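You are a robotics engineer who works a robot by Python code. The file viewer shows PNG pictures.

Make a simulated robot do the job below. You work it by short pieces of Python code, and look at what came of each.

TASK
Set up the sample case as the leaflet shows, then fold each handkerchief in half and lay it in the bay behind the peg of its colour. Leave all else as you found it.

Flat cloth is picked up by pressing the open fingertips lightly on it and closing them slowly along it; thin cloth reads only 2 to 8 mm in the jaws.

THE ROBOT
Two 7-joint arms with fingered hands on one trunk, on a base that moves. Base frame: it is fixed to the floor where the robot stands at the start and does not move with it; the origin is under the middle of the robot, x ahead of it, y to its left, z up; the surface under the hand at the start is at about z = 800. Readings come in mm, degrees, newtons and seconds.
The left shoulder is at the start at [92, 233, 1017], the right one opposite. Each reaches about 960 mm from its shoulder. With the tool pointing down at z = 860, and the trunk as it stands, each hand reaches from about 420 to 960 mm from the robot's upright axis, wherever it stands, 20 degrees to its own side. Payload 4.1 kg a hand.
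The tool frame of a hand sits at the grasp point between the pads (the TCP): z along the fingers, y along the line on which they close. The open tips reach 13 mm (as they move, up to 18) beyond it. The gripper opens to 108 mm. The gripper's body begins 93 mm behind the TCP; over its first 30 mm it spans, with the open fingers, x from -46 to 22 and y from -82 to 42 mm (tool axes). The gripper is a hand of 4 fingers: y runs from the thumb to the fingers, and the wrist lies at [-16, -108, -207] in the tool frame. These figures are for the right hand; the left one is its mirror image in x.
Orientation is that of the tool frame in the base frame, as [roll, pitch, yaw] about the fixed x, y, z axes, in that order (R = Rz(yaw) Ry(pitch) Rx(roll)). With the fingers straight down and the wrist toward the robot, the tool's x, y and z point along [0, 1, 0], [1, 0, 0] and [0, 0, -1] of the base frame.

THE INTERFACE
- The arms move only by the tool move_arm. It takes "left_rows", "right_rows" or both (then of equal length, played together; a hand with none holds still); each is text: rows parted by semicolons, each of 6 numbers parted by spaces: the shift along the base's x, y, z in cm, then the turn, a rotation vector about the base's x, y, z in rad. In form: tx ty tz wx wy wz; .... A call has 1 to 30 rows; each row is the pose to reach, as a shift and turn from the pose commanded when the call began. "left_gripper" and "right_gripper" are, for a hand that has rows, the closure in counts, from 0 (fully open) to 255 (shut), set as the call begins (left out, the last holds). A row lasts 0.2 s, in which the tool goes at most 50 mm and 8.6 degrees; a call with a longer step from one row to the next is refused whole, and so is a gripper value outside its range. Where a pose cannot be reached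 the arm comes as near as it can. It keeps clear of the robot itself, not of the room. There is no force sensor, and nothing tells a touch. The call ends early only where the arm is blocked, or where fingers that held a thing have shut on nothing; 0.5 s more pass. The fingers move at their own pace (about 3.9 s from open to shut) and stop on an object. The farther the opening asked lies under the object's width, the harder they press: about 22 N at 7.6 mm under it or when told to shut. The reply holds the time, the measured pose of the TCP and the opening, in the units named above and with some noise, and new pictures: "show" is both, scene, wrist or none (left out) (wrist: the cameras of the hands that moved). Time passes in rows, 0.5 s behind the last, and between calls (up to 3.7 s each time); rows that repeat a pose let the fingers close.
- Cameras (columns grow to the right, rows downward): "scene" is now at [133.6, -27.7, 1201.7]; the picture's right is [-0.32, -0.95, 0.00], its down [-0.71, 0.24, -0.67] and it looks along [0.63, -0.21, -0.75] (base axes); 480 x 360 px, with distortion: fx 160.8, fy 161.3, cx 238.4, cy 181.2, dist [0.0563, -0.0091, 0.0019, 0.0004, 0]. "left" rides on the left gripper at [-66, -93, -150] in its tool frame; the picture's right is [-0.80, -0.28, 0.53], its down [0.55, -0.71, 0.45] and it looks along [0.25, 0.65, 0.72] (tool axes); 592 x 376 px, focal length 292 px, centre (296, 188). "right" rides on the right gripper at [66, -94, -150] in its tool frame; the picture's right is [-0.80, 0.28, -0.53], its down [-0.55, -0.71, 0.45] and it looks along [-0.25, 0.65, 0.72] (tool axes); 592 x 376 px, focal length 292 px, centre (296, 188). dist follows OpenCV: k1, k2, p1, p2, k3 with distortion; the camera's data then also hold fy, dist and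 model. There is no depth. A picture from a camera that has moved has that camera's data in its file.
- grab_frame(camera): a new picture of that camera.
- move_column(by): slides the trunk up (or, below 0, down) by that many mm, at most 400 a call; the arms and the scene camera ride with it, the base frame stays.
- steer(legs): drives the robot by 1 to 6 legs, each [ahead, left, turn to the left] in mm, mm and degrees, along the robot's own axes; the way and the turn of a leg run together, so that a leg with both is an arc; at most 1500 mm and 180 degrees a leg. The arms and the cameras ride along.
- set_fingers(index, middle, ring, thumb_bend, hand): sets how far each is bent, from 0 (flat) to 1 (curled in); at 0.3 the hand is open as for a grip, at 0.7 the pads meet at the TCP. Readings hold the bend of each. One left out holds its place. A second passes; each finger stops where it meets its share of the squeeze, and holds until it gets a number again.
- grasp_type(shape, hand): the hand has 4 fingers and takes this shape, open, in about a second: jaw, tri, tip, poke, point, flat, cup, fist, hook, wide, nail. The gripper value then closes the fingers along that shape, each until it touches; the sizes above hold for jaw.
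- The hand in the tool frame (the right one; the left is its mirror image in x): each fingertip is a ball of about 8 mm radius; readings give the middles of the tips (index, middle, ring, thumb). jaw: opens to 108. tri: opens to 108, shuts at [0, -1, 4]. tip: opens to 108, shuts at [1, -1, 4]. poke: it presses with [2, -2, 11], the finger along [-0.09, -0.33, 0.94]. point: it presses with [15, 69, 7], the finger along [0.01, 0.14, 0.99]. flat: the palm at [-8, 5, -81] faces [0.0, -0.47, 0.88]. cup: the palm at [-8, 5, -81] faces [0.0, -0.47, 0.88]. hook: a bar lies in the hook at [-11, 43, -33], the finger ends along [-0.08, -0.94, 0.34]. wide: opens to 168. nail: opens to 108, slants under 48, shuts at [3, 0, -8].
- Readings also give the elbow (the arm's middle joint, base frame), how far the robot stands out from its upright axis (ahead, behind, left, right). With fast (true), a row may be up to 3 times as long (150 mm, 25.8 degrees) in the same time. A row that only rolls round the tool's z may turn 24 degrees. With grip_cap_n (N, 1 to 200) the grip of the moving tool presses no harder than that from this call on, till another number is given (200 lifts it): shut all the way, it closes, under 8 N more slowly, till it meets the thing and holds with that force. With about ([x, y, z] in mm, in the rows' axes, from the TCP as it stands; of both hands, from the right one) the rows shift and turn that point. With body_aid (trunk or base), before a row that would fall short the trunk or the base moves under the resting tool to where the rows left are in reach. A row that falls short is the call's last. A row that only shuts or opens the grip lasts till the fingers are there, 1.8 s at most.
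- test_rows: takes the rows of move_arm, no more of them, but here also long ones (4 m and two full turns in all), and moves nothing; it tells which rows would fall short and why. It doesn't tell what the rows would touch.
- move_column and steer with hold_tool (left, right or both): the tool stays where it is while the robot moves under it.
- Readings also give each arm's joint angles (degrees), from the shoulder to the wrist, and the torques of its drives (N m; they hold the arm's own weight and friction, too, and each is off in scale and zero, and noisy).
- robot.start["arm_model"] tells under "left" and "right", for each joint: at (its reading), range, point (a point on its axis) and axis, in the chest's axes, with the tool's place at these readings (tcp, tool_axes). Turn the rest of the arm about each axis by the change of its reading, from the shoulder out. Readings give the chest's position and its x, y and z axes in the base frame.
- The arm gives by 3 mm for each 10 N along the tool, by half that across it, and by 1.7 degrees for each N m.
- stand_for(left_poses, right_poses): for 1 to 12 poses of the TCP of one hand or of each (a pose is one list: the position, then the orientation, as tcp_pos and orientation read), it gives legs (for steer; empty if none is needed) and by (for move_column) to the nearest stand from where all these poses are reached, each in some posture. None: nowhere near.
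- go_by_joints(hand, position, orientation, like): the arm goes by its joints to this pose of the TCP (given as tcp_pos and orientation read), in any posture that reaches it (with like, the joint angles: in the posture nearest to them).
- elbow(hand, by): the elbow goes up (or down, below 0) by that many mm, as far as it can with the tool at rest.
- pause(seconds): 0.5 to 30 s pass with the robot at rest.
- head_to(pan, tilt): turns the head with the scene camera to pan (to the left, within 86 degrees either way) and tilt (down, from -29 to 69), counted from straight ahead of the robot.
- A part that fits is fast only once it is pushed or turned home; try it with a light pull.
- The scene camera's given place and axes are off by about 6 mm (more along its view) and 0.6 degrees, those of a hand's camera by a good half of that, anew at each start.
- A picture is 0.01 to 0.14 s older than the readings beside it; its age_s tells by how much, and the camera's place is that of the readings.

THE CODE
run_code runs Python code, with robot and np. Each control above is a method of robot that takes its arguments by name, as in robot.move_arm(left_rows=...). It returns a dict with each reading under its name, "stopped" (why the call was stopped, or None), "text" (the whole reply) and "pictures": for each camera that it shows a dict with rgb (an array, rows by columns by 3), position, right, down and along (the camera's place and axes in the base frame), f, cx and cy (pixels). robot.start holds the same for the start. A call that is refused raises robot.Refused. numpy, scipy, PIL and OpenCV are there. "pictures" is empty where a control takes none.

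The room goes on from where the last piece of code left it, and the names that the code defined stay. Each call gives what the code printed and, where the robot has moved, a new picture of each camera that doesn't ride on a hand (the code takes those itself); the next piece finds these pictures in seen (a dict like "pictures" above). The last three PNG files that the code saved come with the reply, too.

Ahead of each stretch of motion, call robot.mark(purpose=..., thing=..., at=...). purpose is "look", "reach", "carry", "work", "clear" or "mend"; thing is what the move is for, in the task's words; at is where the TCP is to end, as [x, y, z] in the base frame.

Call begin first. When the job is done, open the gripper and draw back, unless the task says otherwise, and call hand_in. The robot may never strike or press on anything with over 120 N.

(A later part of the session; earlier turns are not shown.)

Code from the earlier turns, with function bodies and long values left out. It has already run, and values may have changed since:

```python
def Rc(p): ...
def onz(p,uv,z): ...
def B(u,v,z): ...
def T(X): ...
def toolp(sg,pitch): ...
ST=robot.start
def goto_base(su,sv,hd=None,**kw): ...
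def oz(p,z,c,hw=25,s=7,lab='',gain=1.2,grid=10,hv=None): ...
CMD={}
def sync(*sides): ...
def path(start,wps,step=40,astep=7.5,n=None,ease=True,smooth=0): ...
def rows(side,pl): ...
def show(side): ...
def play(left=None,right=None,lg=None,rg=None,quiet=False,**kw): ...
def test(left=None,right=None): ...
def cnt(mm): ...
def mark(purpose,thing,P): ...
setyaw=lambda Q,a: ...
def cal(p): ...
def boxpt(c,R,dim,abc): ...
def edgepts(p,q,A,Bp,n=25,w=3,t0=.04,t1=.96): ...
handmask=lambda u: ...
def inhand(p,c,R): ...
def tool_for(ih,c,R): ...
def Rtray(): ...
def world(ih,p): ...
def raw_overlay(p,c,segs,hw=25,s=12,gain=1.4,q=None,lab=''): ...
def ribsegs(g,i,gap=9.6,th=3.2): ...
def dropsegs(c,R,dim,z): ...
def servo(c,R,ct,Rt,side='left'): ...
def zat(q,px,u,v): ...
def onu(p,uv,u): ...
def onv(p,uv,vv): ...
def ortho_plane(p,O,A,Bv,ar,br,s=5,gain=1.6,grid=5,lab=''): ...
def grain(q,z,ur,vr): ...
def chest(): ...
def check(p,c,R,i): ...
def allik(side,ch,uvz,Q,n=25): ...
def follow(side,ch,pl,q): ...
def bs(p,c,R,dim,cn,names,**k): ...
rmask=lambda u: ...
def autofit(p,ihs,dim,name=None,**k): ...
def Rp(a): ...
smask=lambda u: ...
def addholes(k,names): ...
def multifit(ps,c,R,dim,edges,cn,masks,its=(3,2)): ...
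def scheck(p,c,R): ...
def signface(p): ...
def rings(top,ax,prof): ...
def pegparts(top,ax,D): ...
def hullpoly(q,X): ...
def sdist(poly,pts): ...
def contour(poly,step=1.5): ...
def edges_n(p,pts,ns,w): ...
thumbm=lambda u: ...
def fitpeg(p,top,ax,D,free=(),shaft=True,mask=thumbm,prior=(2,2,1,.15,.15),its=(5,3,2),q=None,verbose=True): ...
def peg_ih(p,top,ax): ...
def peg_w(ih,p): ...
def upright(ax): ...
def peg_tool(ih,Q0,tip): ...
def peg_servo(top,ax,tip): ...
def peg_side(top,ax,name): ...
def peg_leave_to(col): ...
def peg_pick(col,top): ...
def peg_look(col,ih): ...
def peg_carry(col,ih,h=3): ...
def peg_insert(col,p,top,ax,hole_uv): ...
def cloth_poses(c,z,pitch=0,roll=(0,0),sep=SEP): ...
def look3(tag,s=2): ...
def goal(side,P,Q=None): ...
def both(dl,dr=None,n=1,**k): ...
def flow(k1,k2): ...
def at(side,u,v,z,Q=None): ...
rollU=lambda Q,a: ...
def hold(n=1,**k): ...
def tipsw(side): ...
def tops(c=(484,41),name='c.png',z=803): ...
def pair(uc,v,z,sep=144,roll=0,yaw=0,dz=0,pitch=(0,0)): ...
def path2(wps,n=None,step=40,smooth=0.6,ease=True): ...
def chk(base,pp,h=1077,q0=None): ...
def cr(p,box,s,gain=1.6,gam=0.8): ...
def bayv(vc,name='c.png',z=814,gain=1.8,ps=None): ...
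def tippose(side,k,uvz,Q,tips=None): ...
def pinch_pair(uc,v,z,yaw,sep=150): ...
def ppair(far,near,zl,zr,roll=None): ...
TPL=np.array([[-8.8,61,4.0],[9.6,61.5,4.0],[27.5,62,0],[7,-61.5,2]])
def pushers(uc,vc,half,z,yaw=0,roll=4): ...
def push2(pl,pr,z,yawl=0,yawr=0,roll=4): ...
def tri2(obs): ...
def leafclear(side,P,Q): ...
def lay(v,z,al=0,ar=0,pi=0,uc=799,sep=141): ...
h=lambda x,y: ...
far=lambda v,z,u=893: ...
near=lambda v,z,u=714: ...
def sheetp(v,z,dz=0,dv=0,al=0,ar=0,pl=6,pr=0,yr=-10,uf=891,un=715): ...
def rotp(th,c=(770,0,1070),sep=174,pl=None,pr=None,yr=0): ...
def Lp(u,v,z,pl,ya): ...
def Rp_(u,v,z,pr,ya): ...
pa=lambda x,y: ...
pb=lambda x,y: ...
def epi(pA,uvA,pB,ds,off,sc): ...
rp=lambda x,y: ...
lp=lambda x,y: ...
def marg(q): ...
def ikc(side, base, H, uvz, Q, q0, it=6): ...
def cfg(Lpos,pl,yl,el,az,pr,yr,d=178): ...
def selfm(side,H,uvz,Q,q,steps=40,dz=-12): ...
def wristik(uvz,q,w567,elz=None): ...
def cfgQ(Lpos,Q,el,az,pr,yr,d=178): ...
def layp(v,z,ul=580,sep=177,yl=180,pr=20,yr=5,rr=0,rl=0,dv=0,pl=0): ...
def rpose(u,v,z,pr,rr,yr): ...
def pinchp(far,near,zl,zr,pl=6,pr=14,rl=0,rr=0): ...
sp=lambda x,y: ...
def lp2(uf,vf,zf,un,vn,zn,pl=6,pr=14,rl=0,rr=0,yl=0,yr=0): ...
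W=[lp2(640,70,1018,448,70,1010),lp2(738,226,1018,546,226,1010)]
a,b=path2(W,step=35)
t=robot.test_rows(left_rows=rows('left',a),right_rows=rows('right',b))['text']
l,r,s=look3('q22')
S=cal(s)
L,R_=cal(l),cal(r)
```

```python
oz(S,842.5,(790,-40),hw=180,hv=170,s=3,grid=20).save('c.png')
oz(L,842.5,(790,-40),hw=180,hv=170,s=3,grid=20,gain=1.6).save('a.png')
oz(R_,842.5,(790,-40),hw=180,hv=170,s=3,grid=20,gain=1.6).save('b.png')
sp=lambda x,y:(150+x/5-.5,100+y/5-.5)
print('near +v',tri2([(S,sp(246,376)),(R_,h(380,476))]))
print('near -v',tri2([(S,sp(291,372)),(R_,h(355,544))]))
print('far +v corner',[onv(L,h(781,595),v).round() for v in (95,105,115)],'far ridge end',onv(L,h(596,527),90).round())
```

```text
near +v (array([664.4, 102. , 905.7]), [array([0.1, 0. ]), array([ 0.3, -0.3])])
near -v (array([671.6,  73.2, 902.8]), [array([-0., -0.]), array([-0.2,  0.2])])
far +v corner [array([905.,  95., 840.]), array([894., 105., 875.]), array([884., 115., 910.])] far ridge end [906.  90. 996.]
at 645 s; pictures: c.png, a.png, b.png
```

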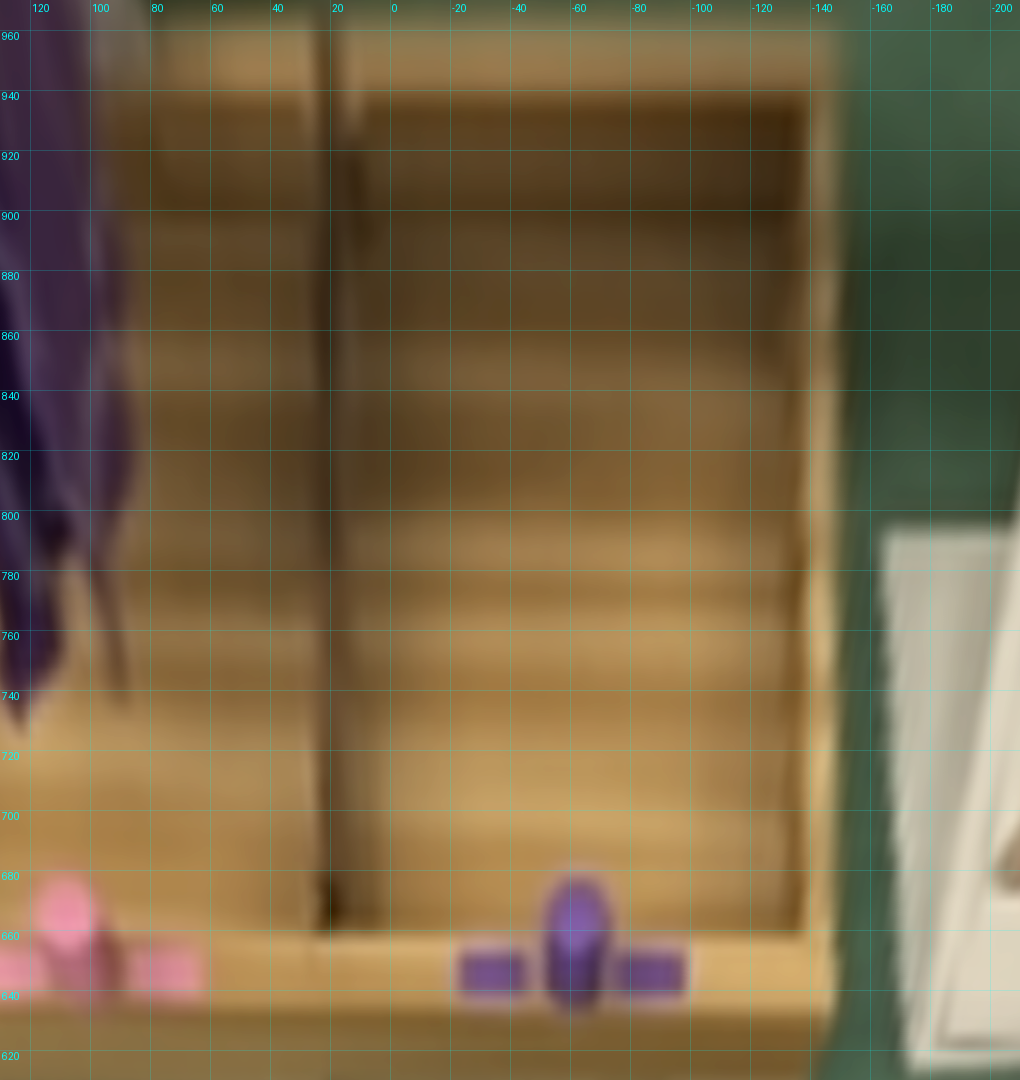

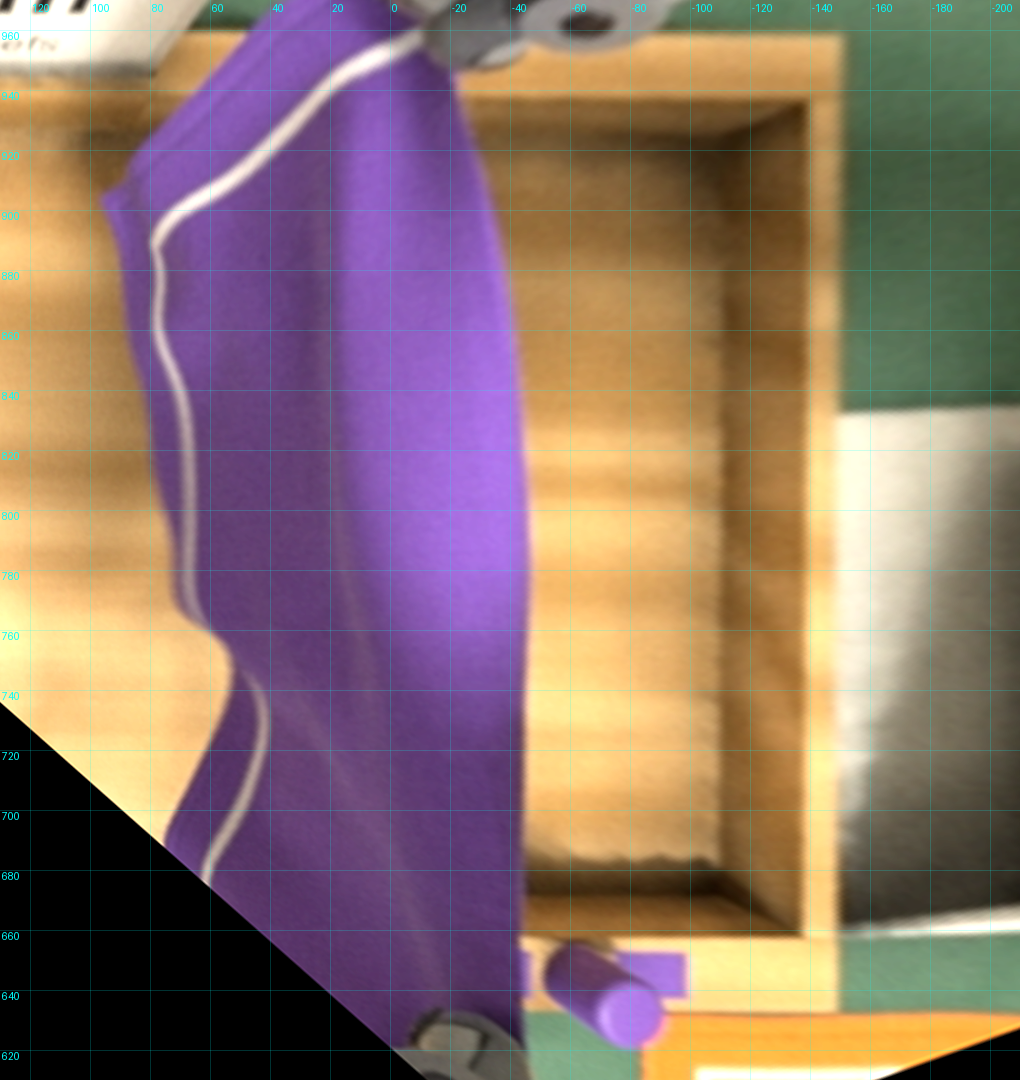

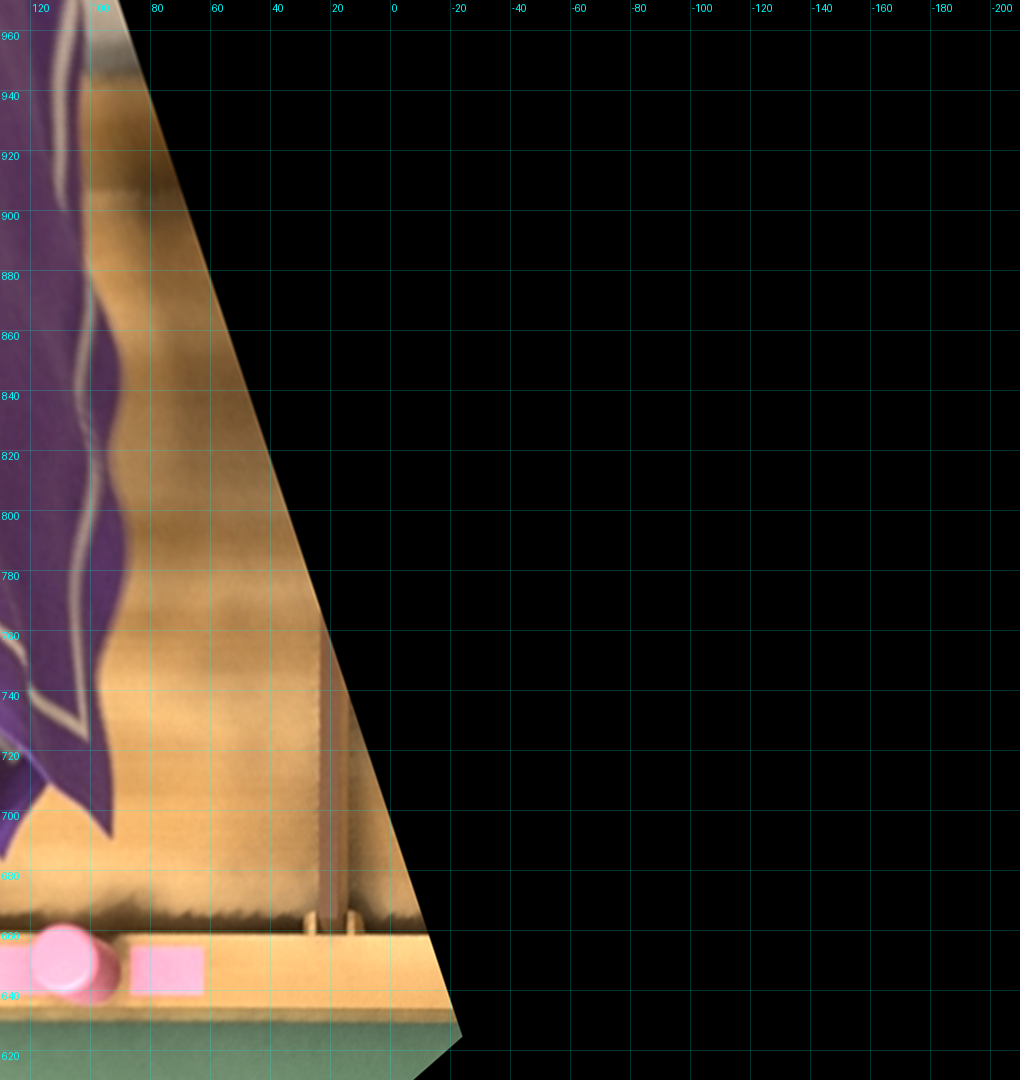

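```python
UF,UN=895,702.5
def cp(vf,zf,vn,zn,f): return lp2(UF,vf,zf,UN,vn,zn,pl=6+2*f,pr=14+4*f,rl=-14*f,rr=-10*f,yr=-8*f)
W=[cp(88,950,88,940,0),cp(52,926,52,919,0),cp(18,906,19,901,0),cp(-32,885,-28,881,.2),cp(-75,866,-68,864,.6),cp(-100,846,-92,844,.95),cp(-109,834,-101,829,1)]
a,b=path2(W,step=22)
print(len(a),[min(leafclear('right',*x)) for x in b],[min(leafclear('left',*x)) for x in a])
test(a,b)
```

```text
16 [203, 190, 179, 168, 153, 137, 122, 108, 98, 86, 75, 62, 50, 39, 31, 26] [240, 236, 233, 225, 208, 191, 172, 154, 136, 119, 102, 86, 71, 57, 47, 42]
every row is in reach
left fingertips at the last pose, as now bent (base frame): [[786.0, -423.0, 828.0], [805.0, -427.0, 831.0], [822.0, -431.0, 837.0], [796.0, -421.0, 829.0]]
right fingertips at the last pose, as now bent (base frame): [[613.0, -340.0, 820.0], [629.0, -348.0, 825.0], [644.0, -358.0, 837.0], [617.0, -352.0, 827.0]]
at 645 s; pictures: scene
```

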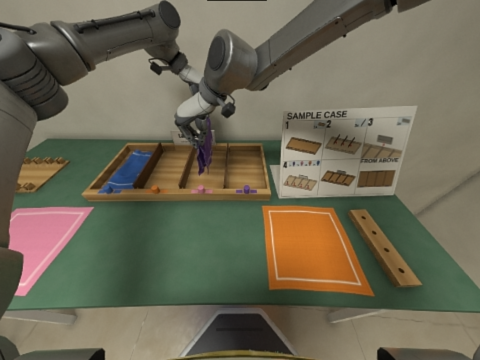

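```python
W[-1]=cp(-109,834,-101,831,1)
a,b=path2(W,step=20)
mark('carry','purple handkerchief',a[-1][0])
play(left=a,right=b)
l,r,s=look3('q23'); S=cal(s);L,R_=cal(l),cal(r)
cr(s,(190,110,300,210),8,gain=1.5).save('c.png')
```

```text
left uvz [ 895.2 -108.8  833.8] err [ 0.2  0.2 -0.2] rot [0.  0.2 0.1] open 0.0 q [85.7, 26.1, -77.4, 57.7, 129.2, -45.3, -61.2]
right uvz [ 702.9 -100.8  831.1] err [0.4 0.2 0.1] rot [ 0.1  0.1 -0.1] open 0.0 q [121.0, 42.7, -143.3, 110.6, -23.2, 0.6, 110.1]
["left joints allow a turn about the tool's z of: [20.0, -60.0]", "right joints allow a turn about the tool's z of: [10.0, -120.0]"]
at 650 s; pictures: scene, a.png, b.png, c.png
```

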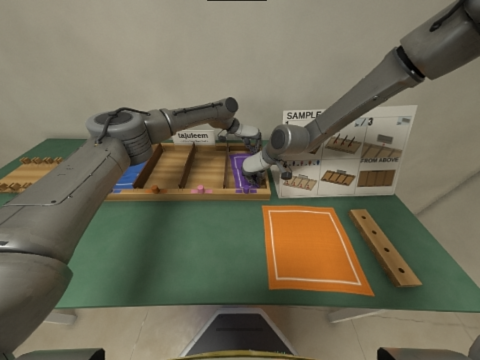

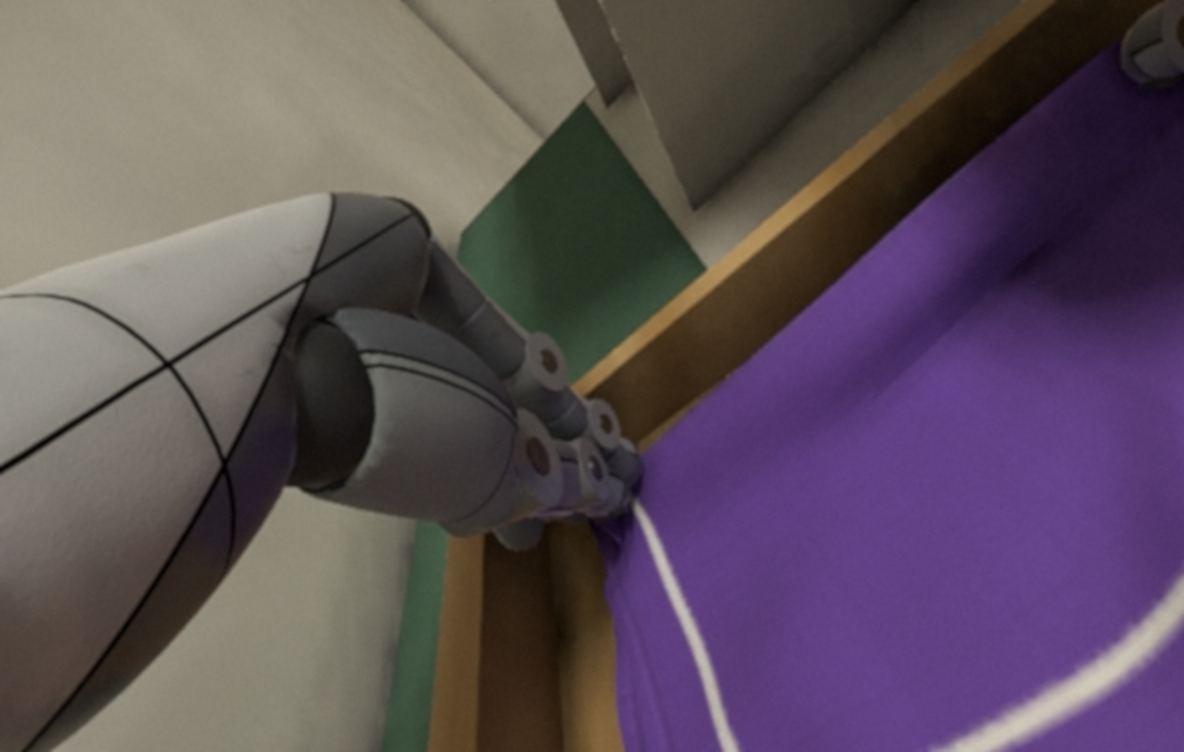

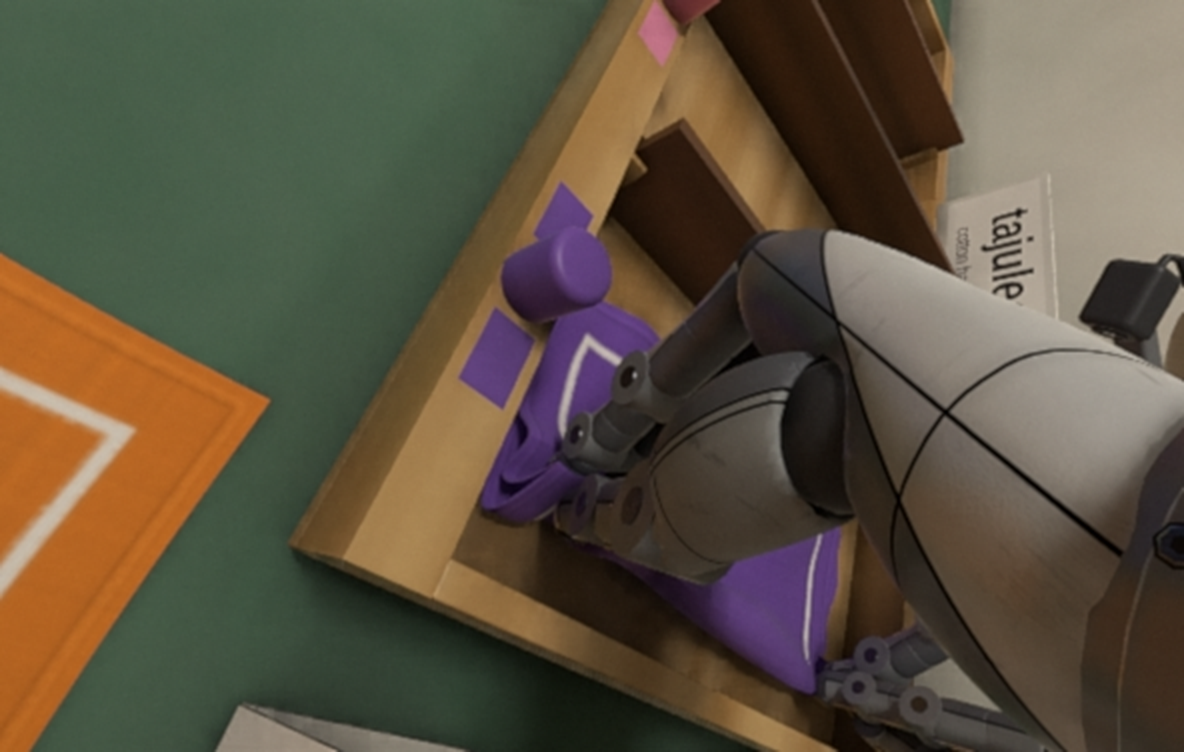

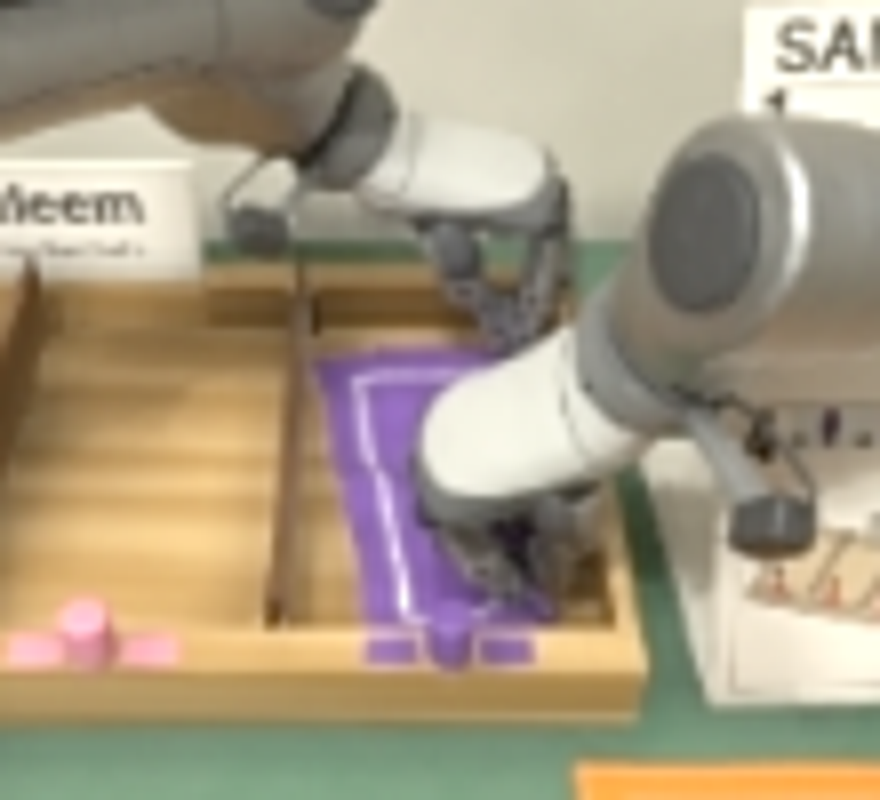

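```python
cr(r,(225,140,345,290),7,gain=2.6).save('b.png')
oz(S,812,(790,-60),hw=160,hv=110,s=3,grid=20).save('c.png')
for q in ((482,505),(520,525),(530,432),(590,337),(605,303)): print(q,onu(R_,h(*q),675).round(),T(onz(R_,h(*q),812)).round())
```

```text
(482, 505) [ 675. -116.  816.] [ 677. -115.  812.]
(520, 525) [ 675. -122.  839.] [ 694. -115.  812.]
(530, 432) [675. -91. 825.] [683. -85. 812.]
(590, 337) [675. -56. 836.] [692. -38. 812.]
(605, 303) [675. -41. 837.] [692. -20. 812.]
at 650 s; pictures: b.png, c.png
```

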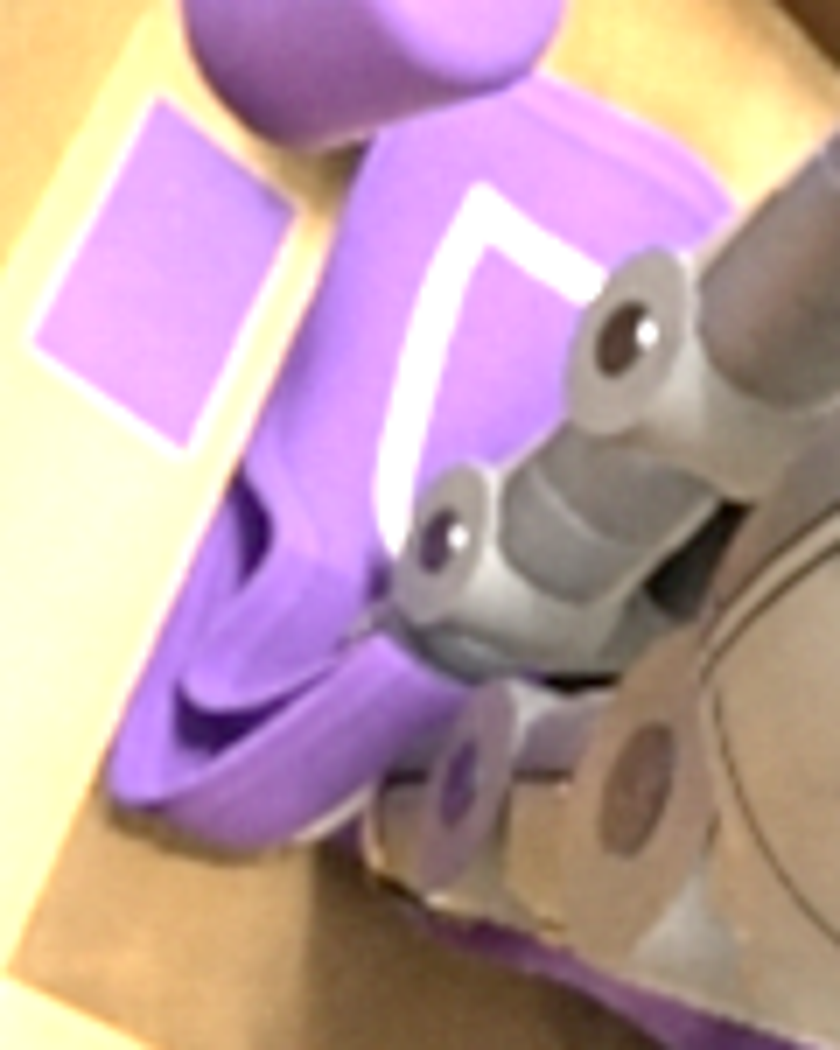

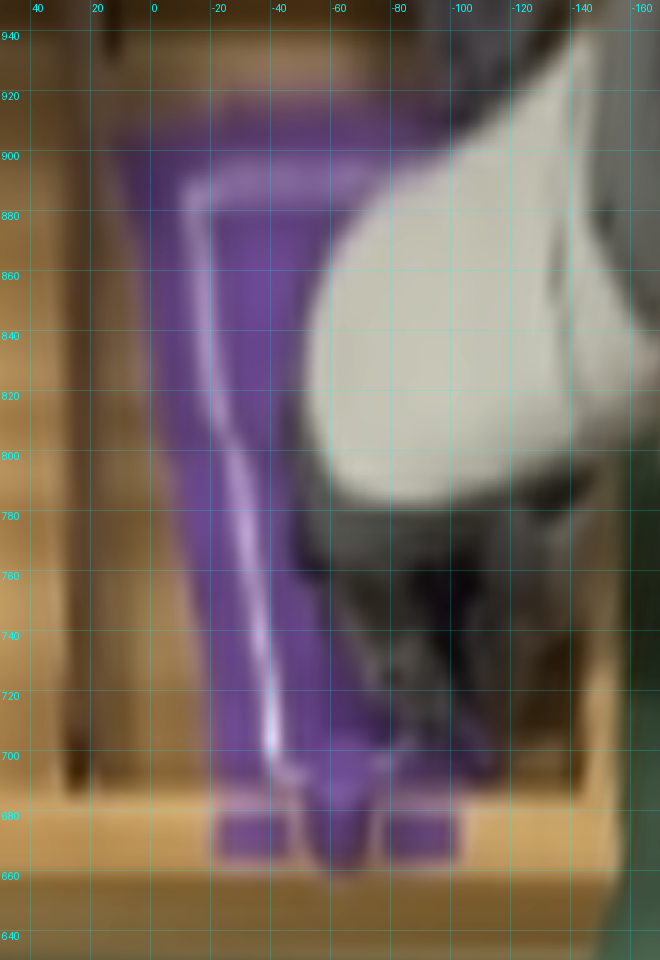

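```python
mark('clear','purple handkerchief',B(800,-60,930))
R0=[cp(-108,836,-104,833,1),cp(-107,840,-104,837,1),cp(-107,848,-104,845,1),cp(-106,862,-103,859,1),cp(-102,880,-99,877,1),cp(-92,902,-88,899,.9),cp(-76,922,-70,919,.7),cp(-62,935,-54,932,.5),cp(-56,940,-47,937,.4)]
a=[x[0] for x in R0]; b=[x[1] for x in R0]
print([min(leafclear('right',*x)) for x in b])
play(left=a,right=b,lg=cnt(20),rg=cnt(20))
l,r,s=look3('q24'); S=cal(s);L,R_=cal(l),cal(r)
oz(S,812,(790,-60),hw=160,hv=110,s=3,grid=20).save('c.png')
```

```text
[25, 26, 29, 31, 36, 48, 67, 82, 86]
left uvz [895.3 -55.4 940.3] err [0.3 0.6 0.3] rot [ 0.  -0.1 -0.2] open 18.6 q [95.9, 32.5, -79.8, 60.2, 129.3, -56.5, -54.0]
right uvz [703.  -46.8 937.1] err [0.5 0.2 0.1] rot [-0.1 -0.1 -0.2] open 21.1 q [126.3, 47.4, -133.9, 107.9, -17.8, 13.9, 108.1]
["left joints allow a turn about the tool's z of: [20.0, -50.0]", "right joints allow a turn about the tool's z of: [130.0, -110.0]"]
at 652 s; pictures: scene, a.png, b.png, c.png
```

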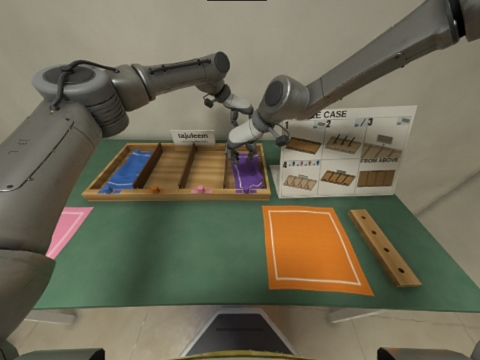

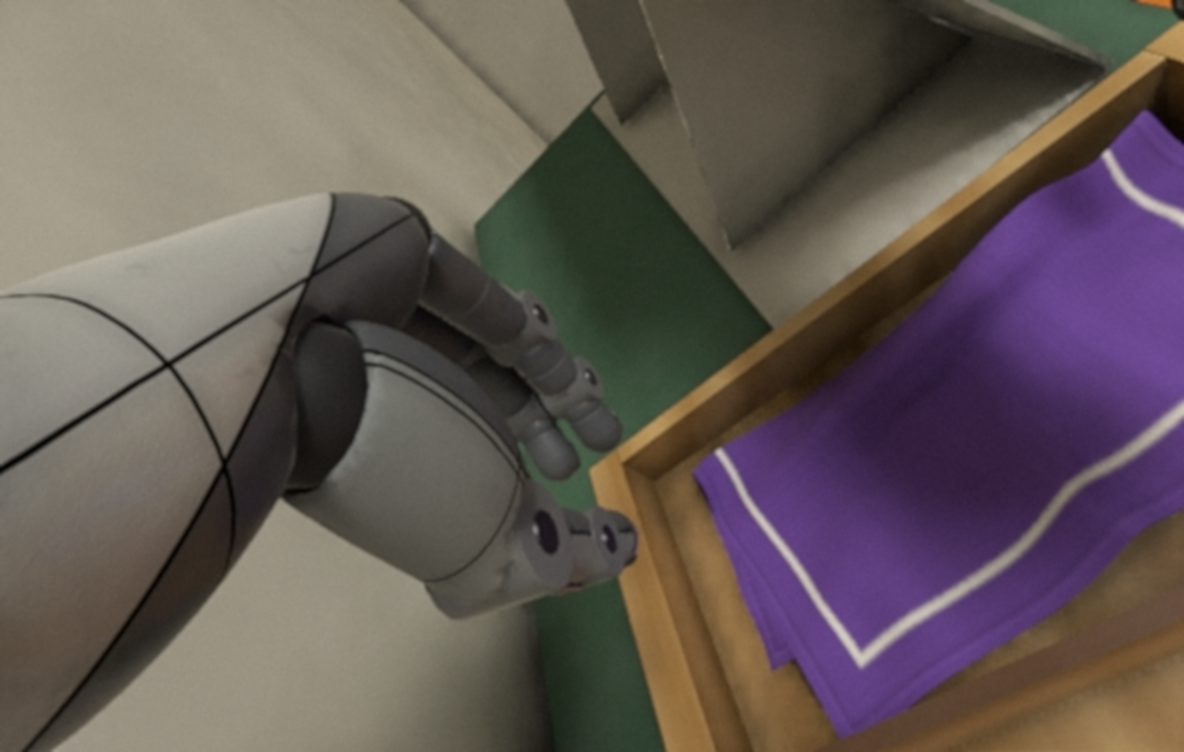

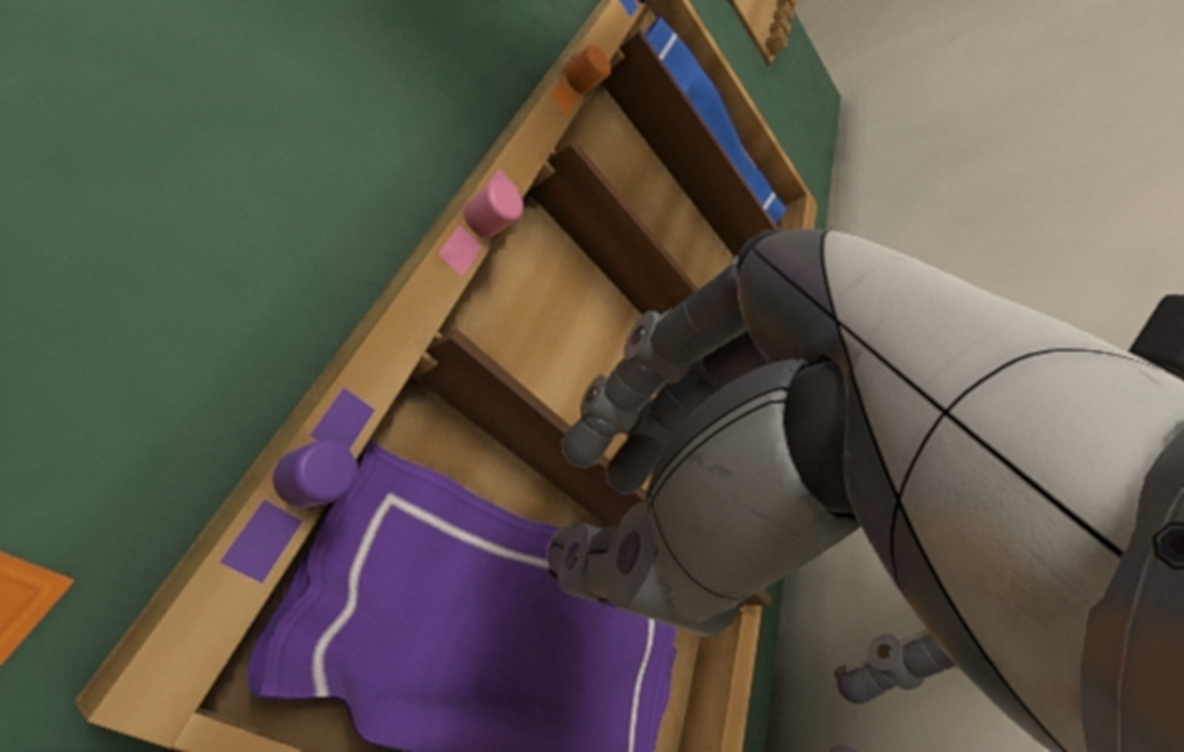

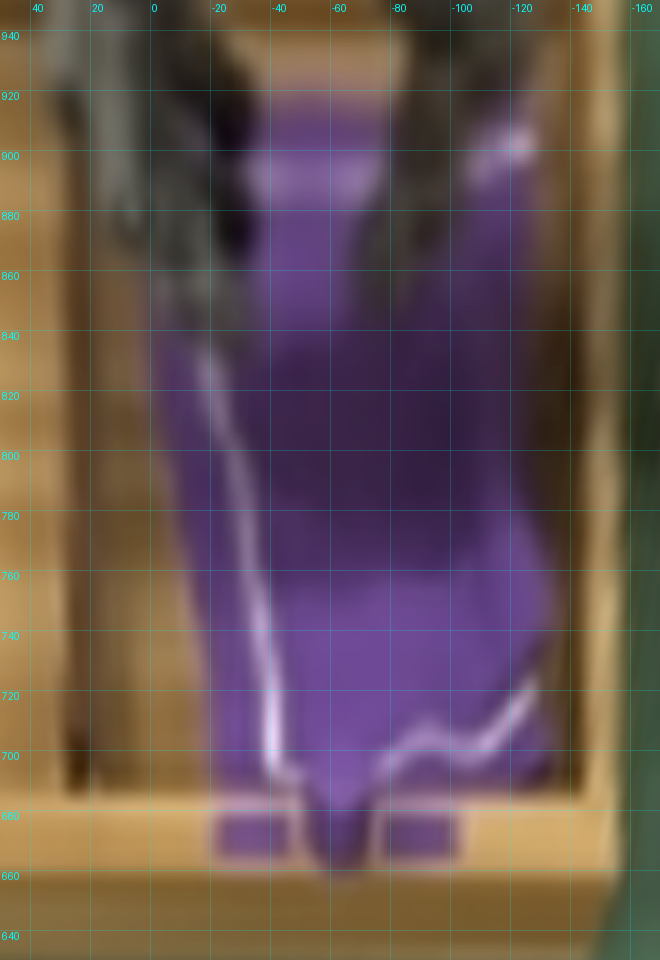

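```python
oz(L,811,(830,-60),hw=120,hv=110,s=4,grid=20,gain=1.9).save('a.png')
oz(R_,811,(750,-60),hw=110,hv=110,s=4,grid=20,gain=1.9).save('b.png')
print('fold near',tri2([(L,h(1106,152)),(R_,h(322,697))]), tri2([(L,h(1143,110)),(R_,h(252,693))]))
cr(r,(110,200,230,376),5,gain=2.8).save('c.png')
```

```text
fold near (array([ 694. , -121.9,  838.6]), [array([-1.3, -0.1]), array([-0.2, -1.2])]) (array([ 672.8, -129.1,  835.3]), [array([ 0.7, -0.1]), array([0. , 0.6])])
at 652 s; pictures: a.png, b.png, c.png
```

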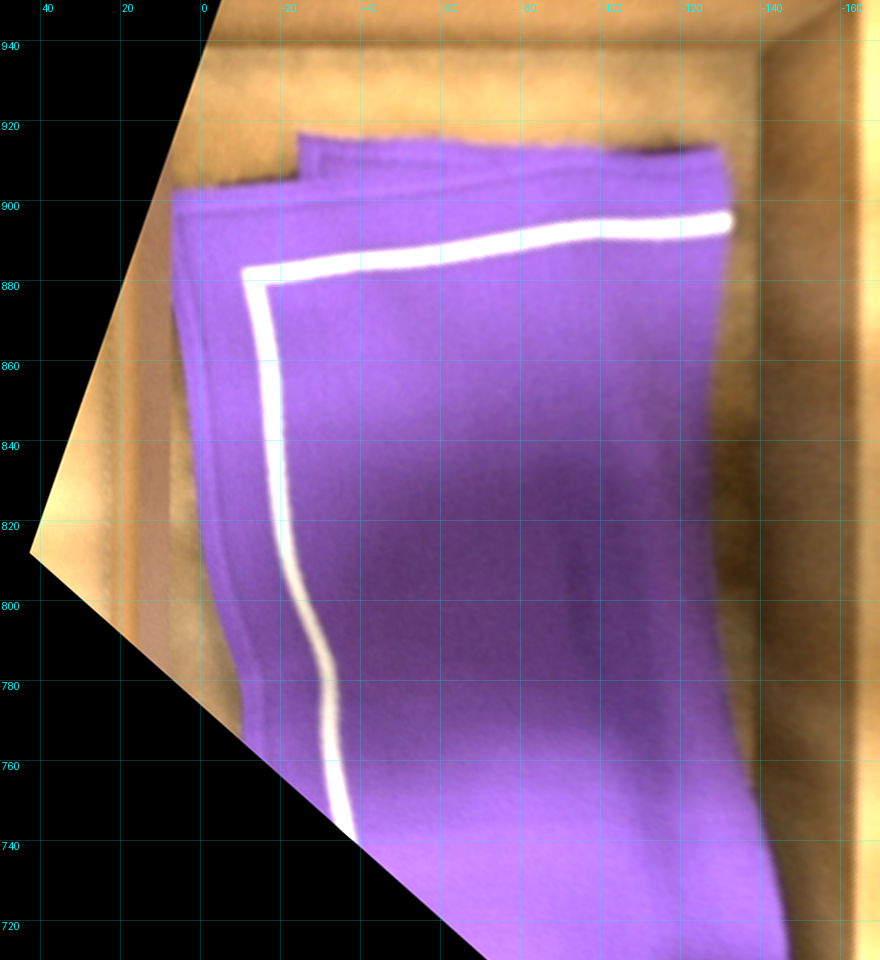

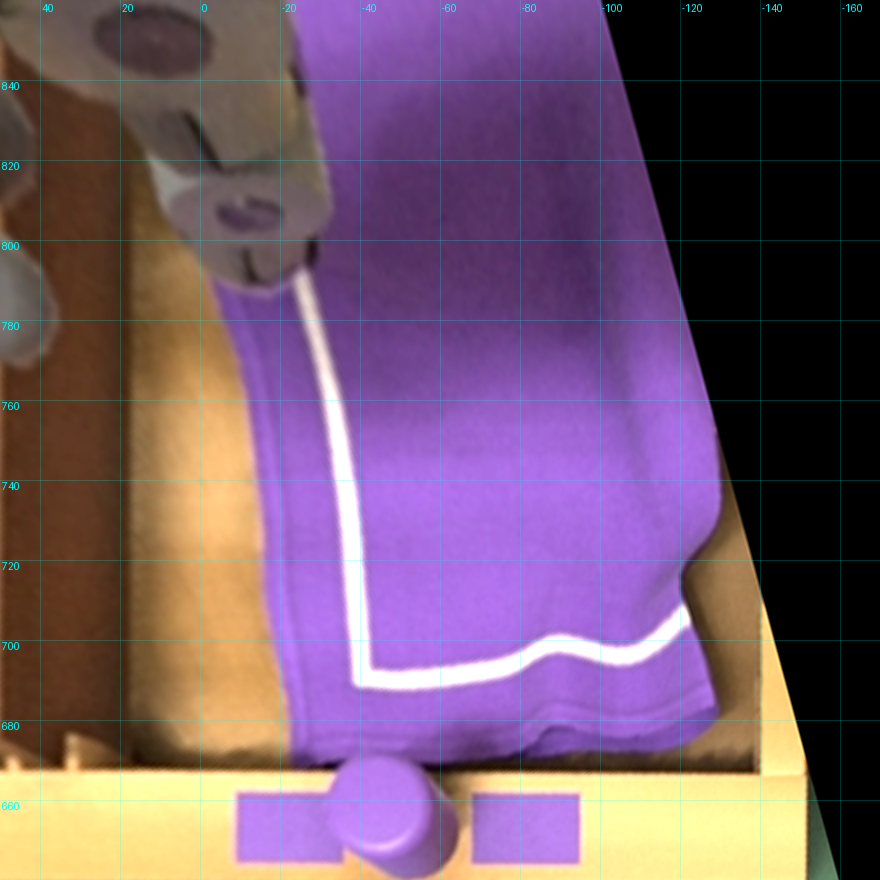

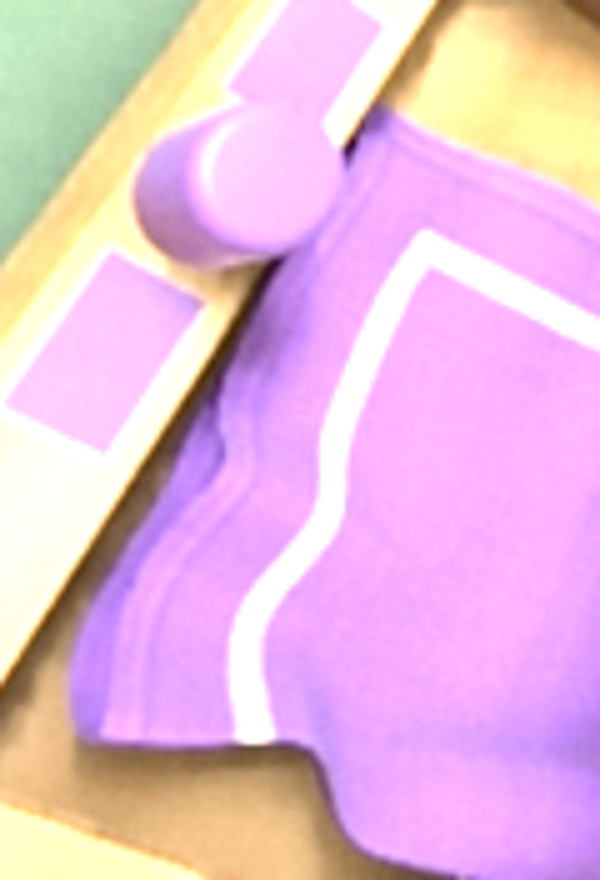

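```python
def ltip(u,v,z,roll=5,pitch=0,yaw=0,tips=None): return tippose('left',0,(u,v,z),setyaw(rollU(toolp(-1,pitch),roll),yaw),TPL if tips is None else tips)
mark('mend','purple handkerchief',ltip(876,-27,815)[0])
wl=[ltip(866,-3,900),ltip(866,-3,830)]
a=path(CMD['left'],wl,step=18,smooth=0.5)
b=path(CMD['right'],[Rp_(620,-70,960,8,0),Rp_(575,-110,955,0,0)],n=len(a),smooth=0.5)
print(len(a)); test(a,b); print([min(leafclear('right',*x)) for x in b])
```

```text
13
every row is in reach
left fingertips at the last pose, as now bent (base frame): [[823.0, -273.0, 833.0], [841.0, -279.0, 833.0], [856.0, -286.0, 837.0], [845.0, -243.0, 837.0]]
right fingertips at the last pose, as now bent (base frame): [[496.0, -289.0, 951.0], [514.0, -296.0, 951.0], [530.0, -302.0, 955.0], [492.0, -327.0, 952.0]]
[88, 91, 94, 98, 103, 109, 114, 119, 123, 126, 130, 133, 135]
at 652 s; pictures: scene
```

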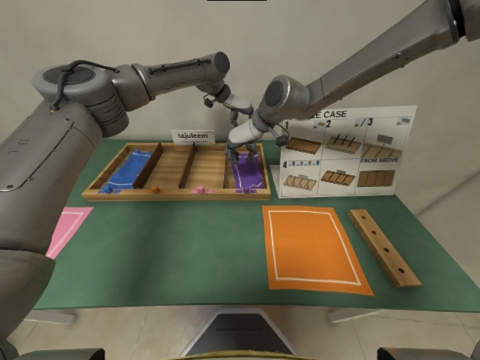

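```python
a=path(CMD['left'],[ltip(866,-3,892)],n=14)
b=path(CMD['right'],[Rp_(620,-70,960,8,0),Rp_(575,-110,955,0,0)],n=14,smooth=0.5)
play(left=a,right=b,lg=0,rg=0)
print(tipsw('left'))
if ST['left_opening']>100 if 'left_opening' in ST else True:
    a=path(CMD['left'],[ltip(866,-3,826)],step=18)
    play(left=a); print(tipsw('left'))
l,r,s=look3('q25'); S=cal(s);L,R_=cal(l),cal(r)
oz(S,812,(790,-60),hw=160,hv=110,s=3,grid=20).save('c.png')
```

```text
left uvz [874.9  57.9 900.4] err [ 0.1  0.4 -0.9] rot [-0.1  0.1 -0.1] open 105.7 q [93.7, 39.3, -83.4, 62.9, 127.8, -66.8, -54.3]
right uvz [ 575.6 -110.1  954.6] err [ 0.6 -0.1 -0.4] rot [ 0.3 -0.   0. ] open 104.2 q [126.3, 65.1, -133.0, 123.2, -19.9, 25.3, 109.4]
["left joints allow a turn about the tool's z of: [20.0, -50.0]", "right joints allow a turn about the tool's z of: [20.0, -330.0]"]
[[866.2  -2.4 891.2]
 [883.7  -3.4 890.1]
 [903.6  -3.9 895.1]
 [882.3 118.3 903.7]]
left uvz [875.   57.8 834.9] err [ 0.2  0.4 -0.4] rot [ 0.1  0.1 -0.1] open 105.7 q [89.0, 37.4, -84.8, 62.7, 125.9, -62.2, -56.4]
["left joints allow a turn about the tool's z of: [20.0, -40.0]"]
[[866.4  -2.4 825.5]
 [883.9  -3.4 824.4]
 [903.7  -3.9 829.3]
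 [882.4 118.2 838.4]]
at 657 s; pictures: scene, a.png, b.png, c.png
```

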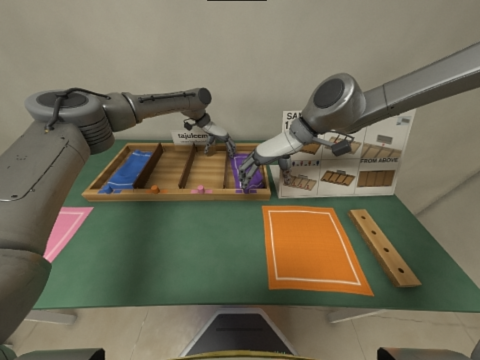

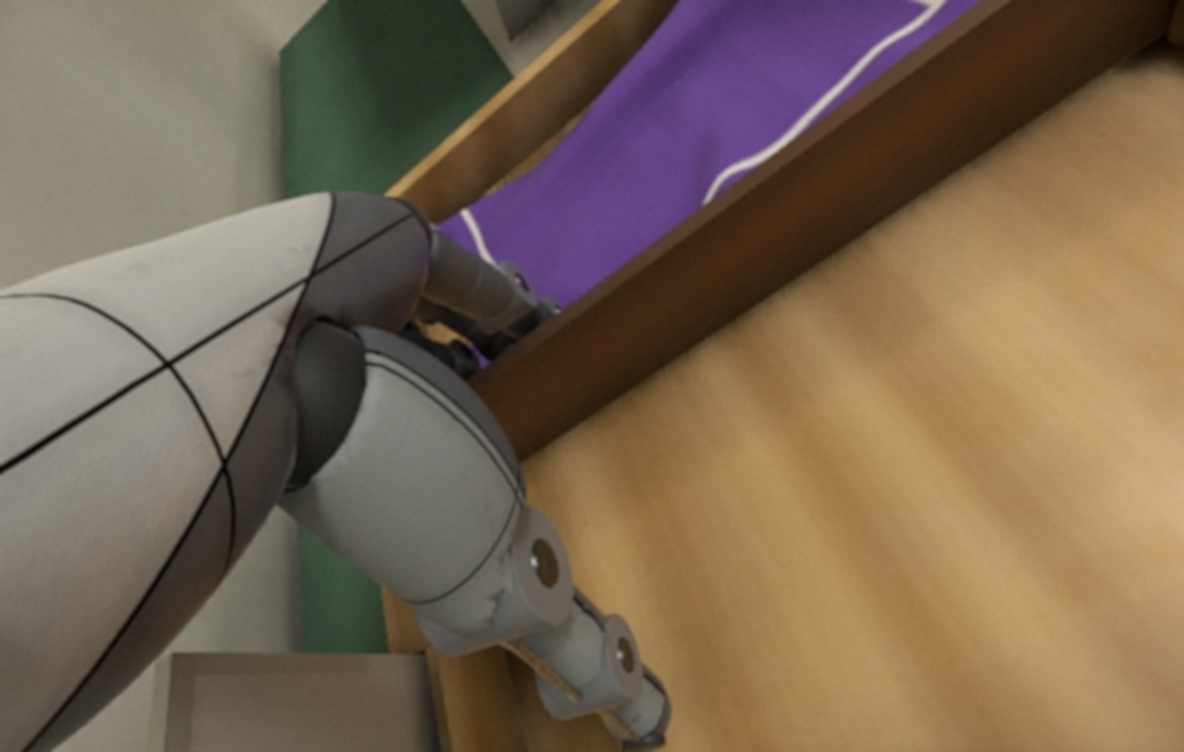

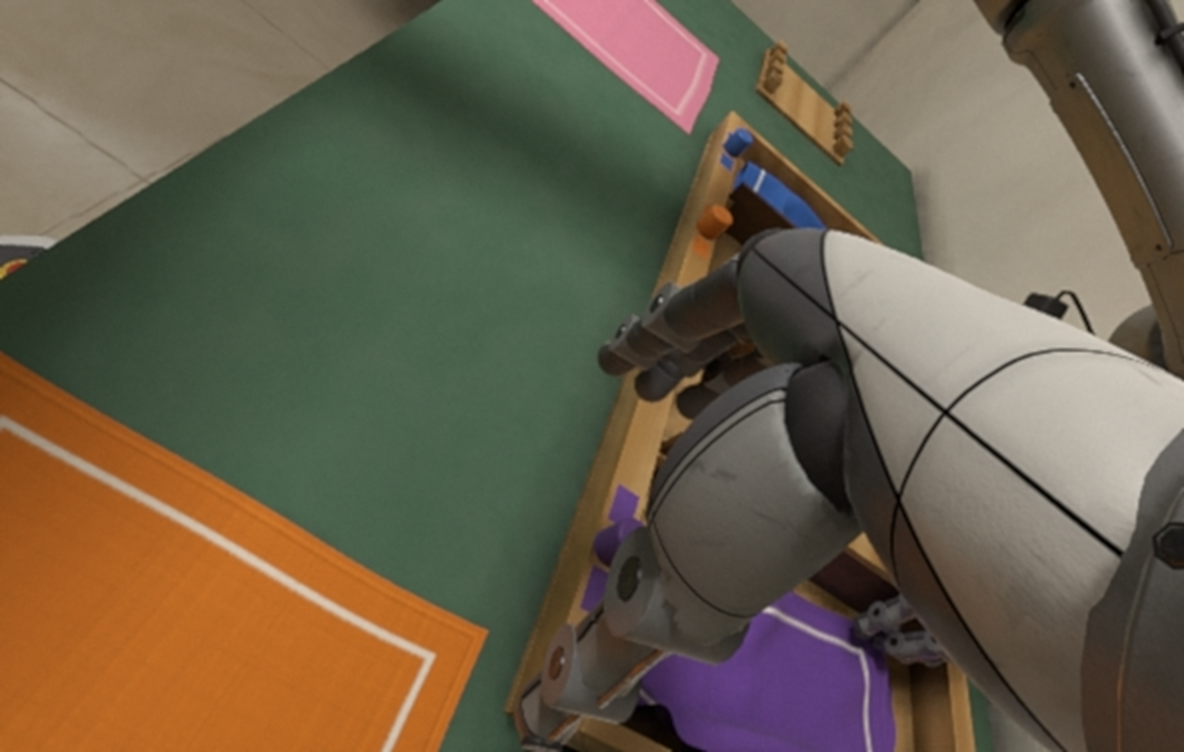

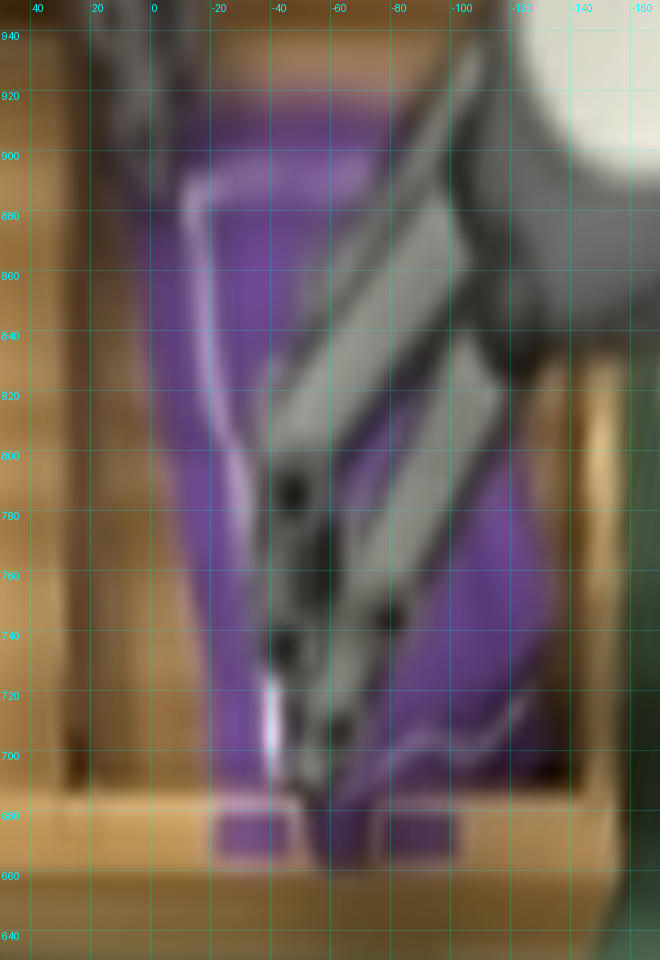

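```python
a=path(CMD['left'],[ltip(866,-2,815.3)],n=2,ease=False)
a+=path(a[-1],[ltip(876,-26,815.5)],step=6)
play(left=a); print(tipsw('left'))
l,r,s=look3('q26'); S=cal(s);L,R_=cal(l),cal(r)
oz(R_,811,(850,-60),hw=100,hv=100,s=4,grid=20,gain=1.9).save('c.png')
```

```text
left uvz [885.2  35.2 826. ] err [0.4 0.7 1.2] rot [-0.3  0.  -0.1] open 104.2 q [88.9, 32.8, -84.6, 56.8, 126.4, -62.7, -58.0]
["left joints allow a turn about the tool's z of: [10.0, -40.0]"]
[[876.6 -25.1 817. ]
 [895.5 -26.7 817. ]
 [913.9 -26.6 820.9]
 [892.6  95.6 829.1]]
at 659 s; pictures: scene, a.png, b.png, c.png
```

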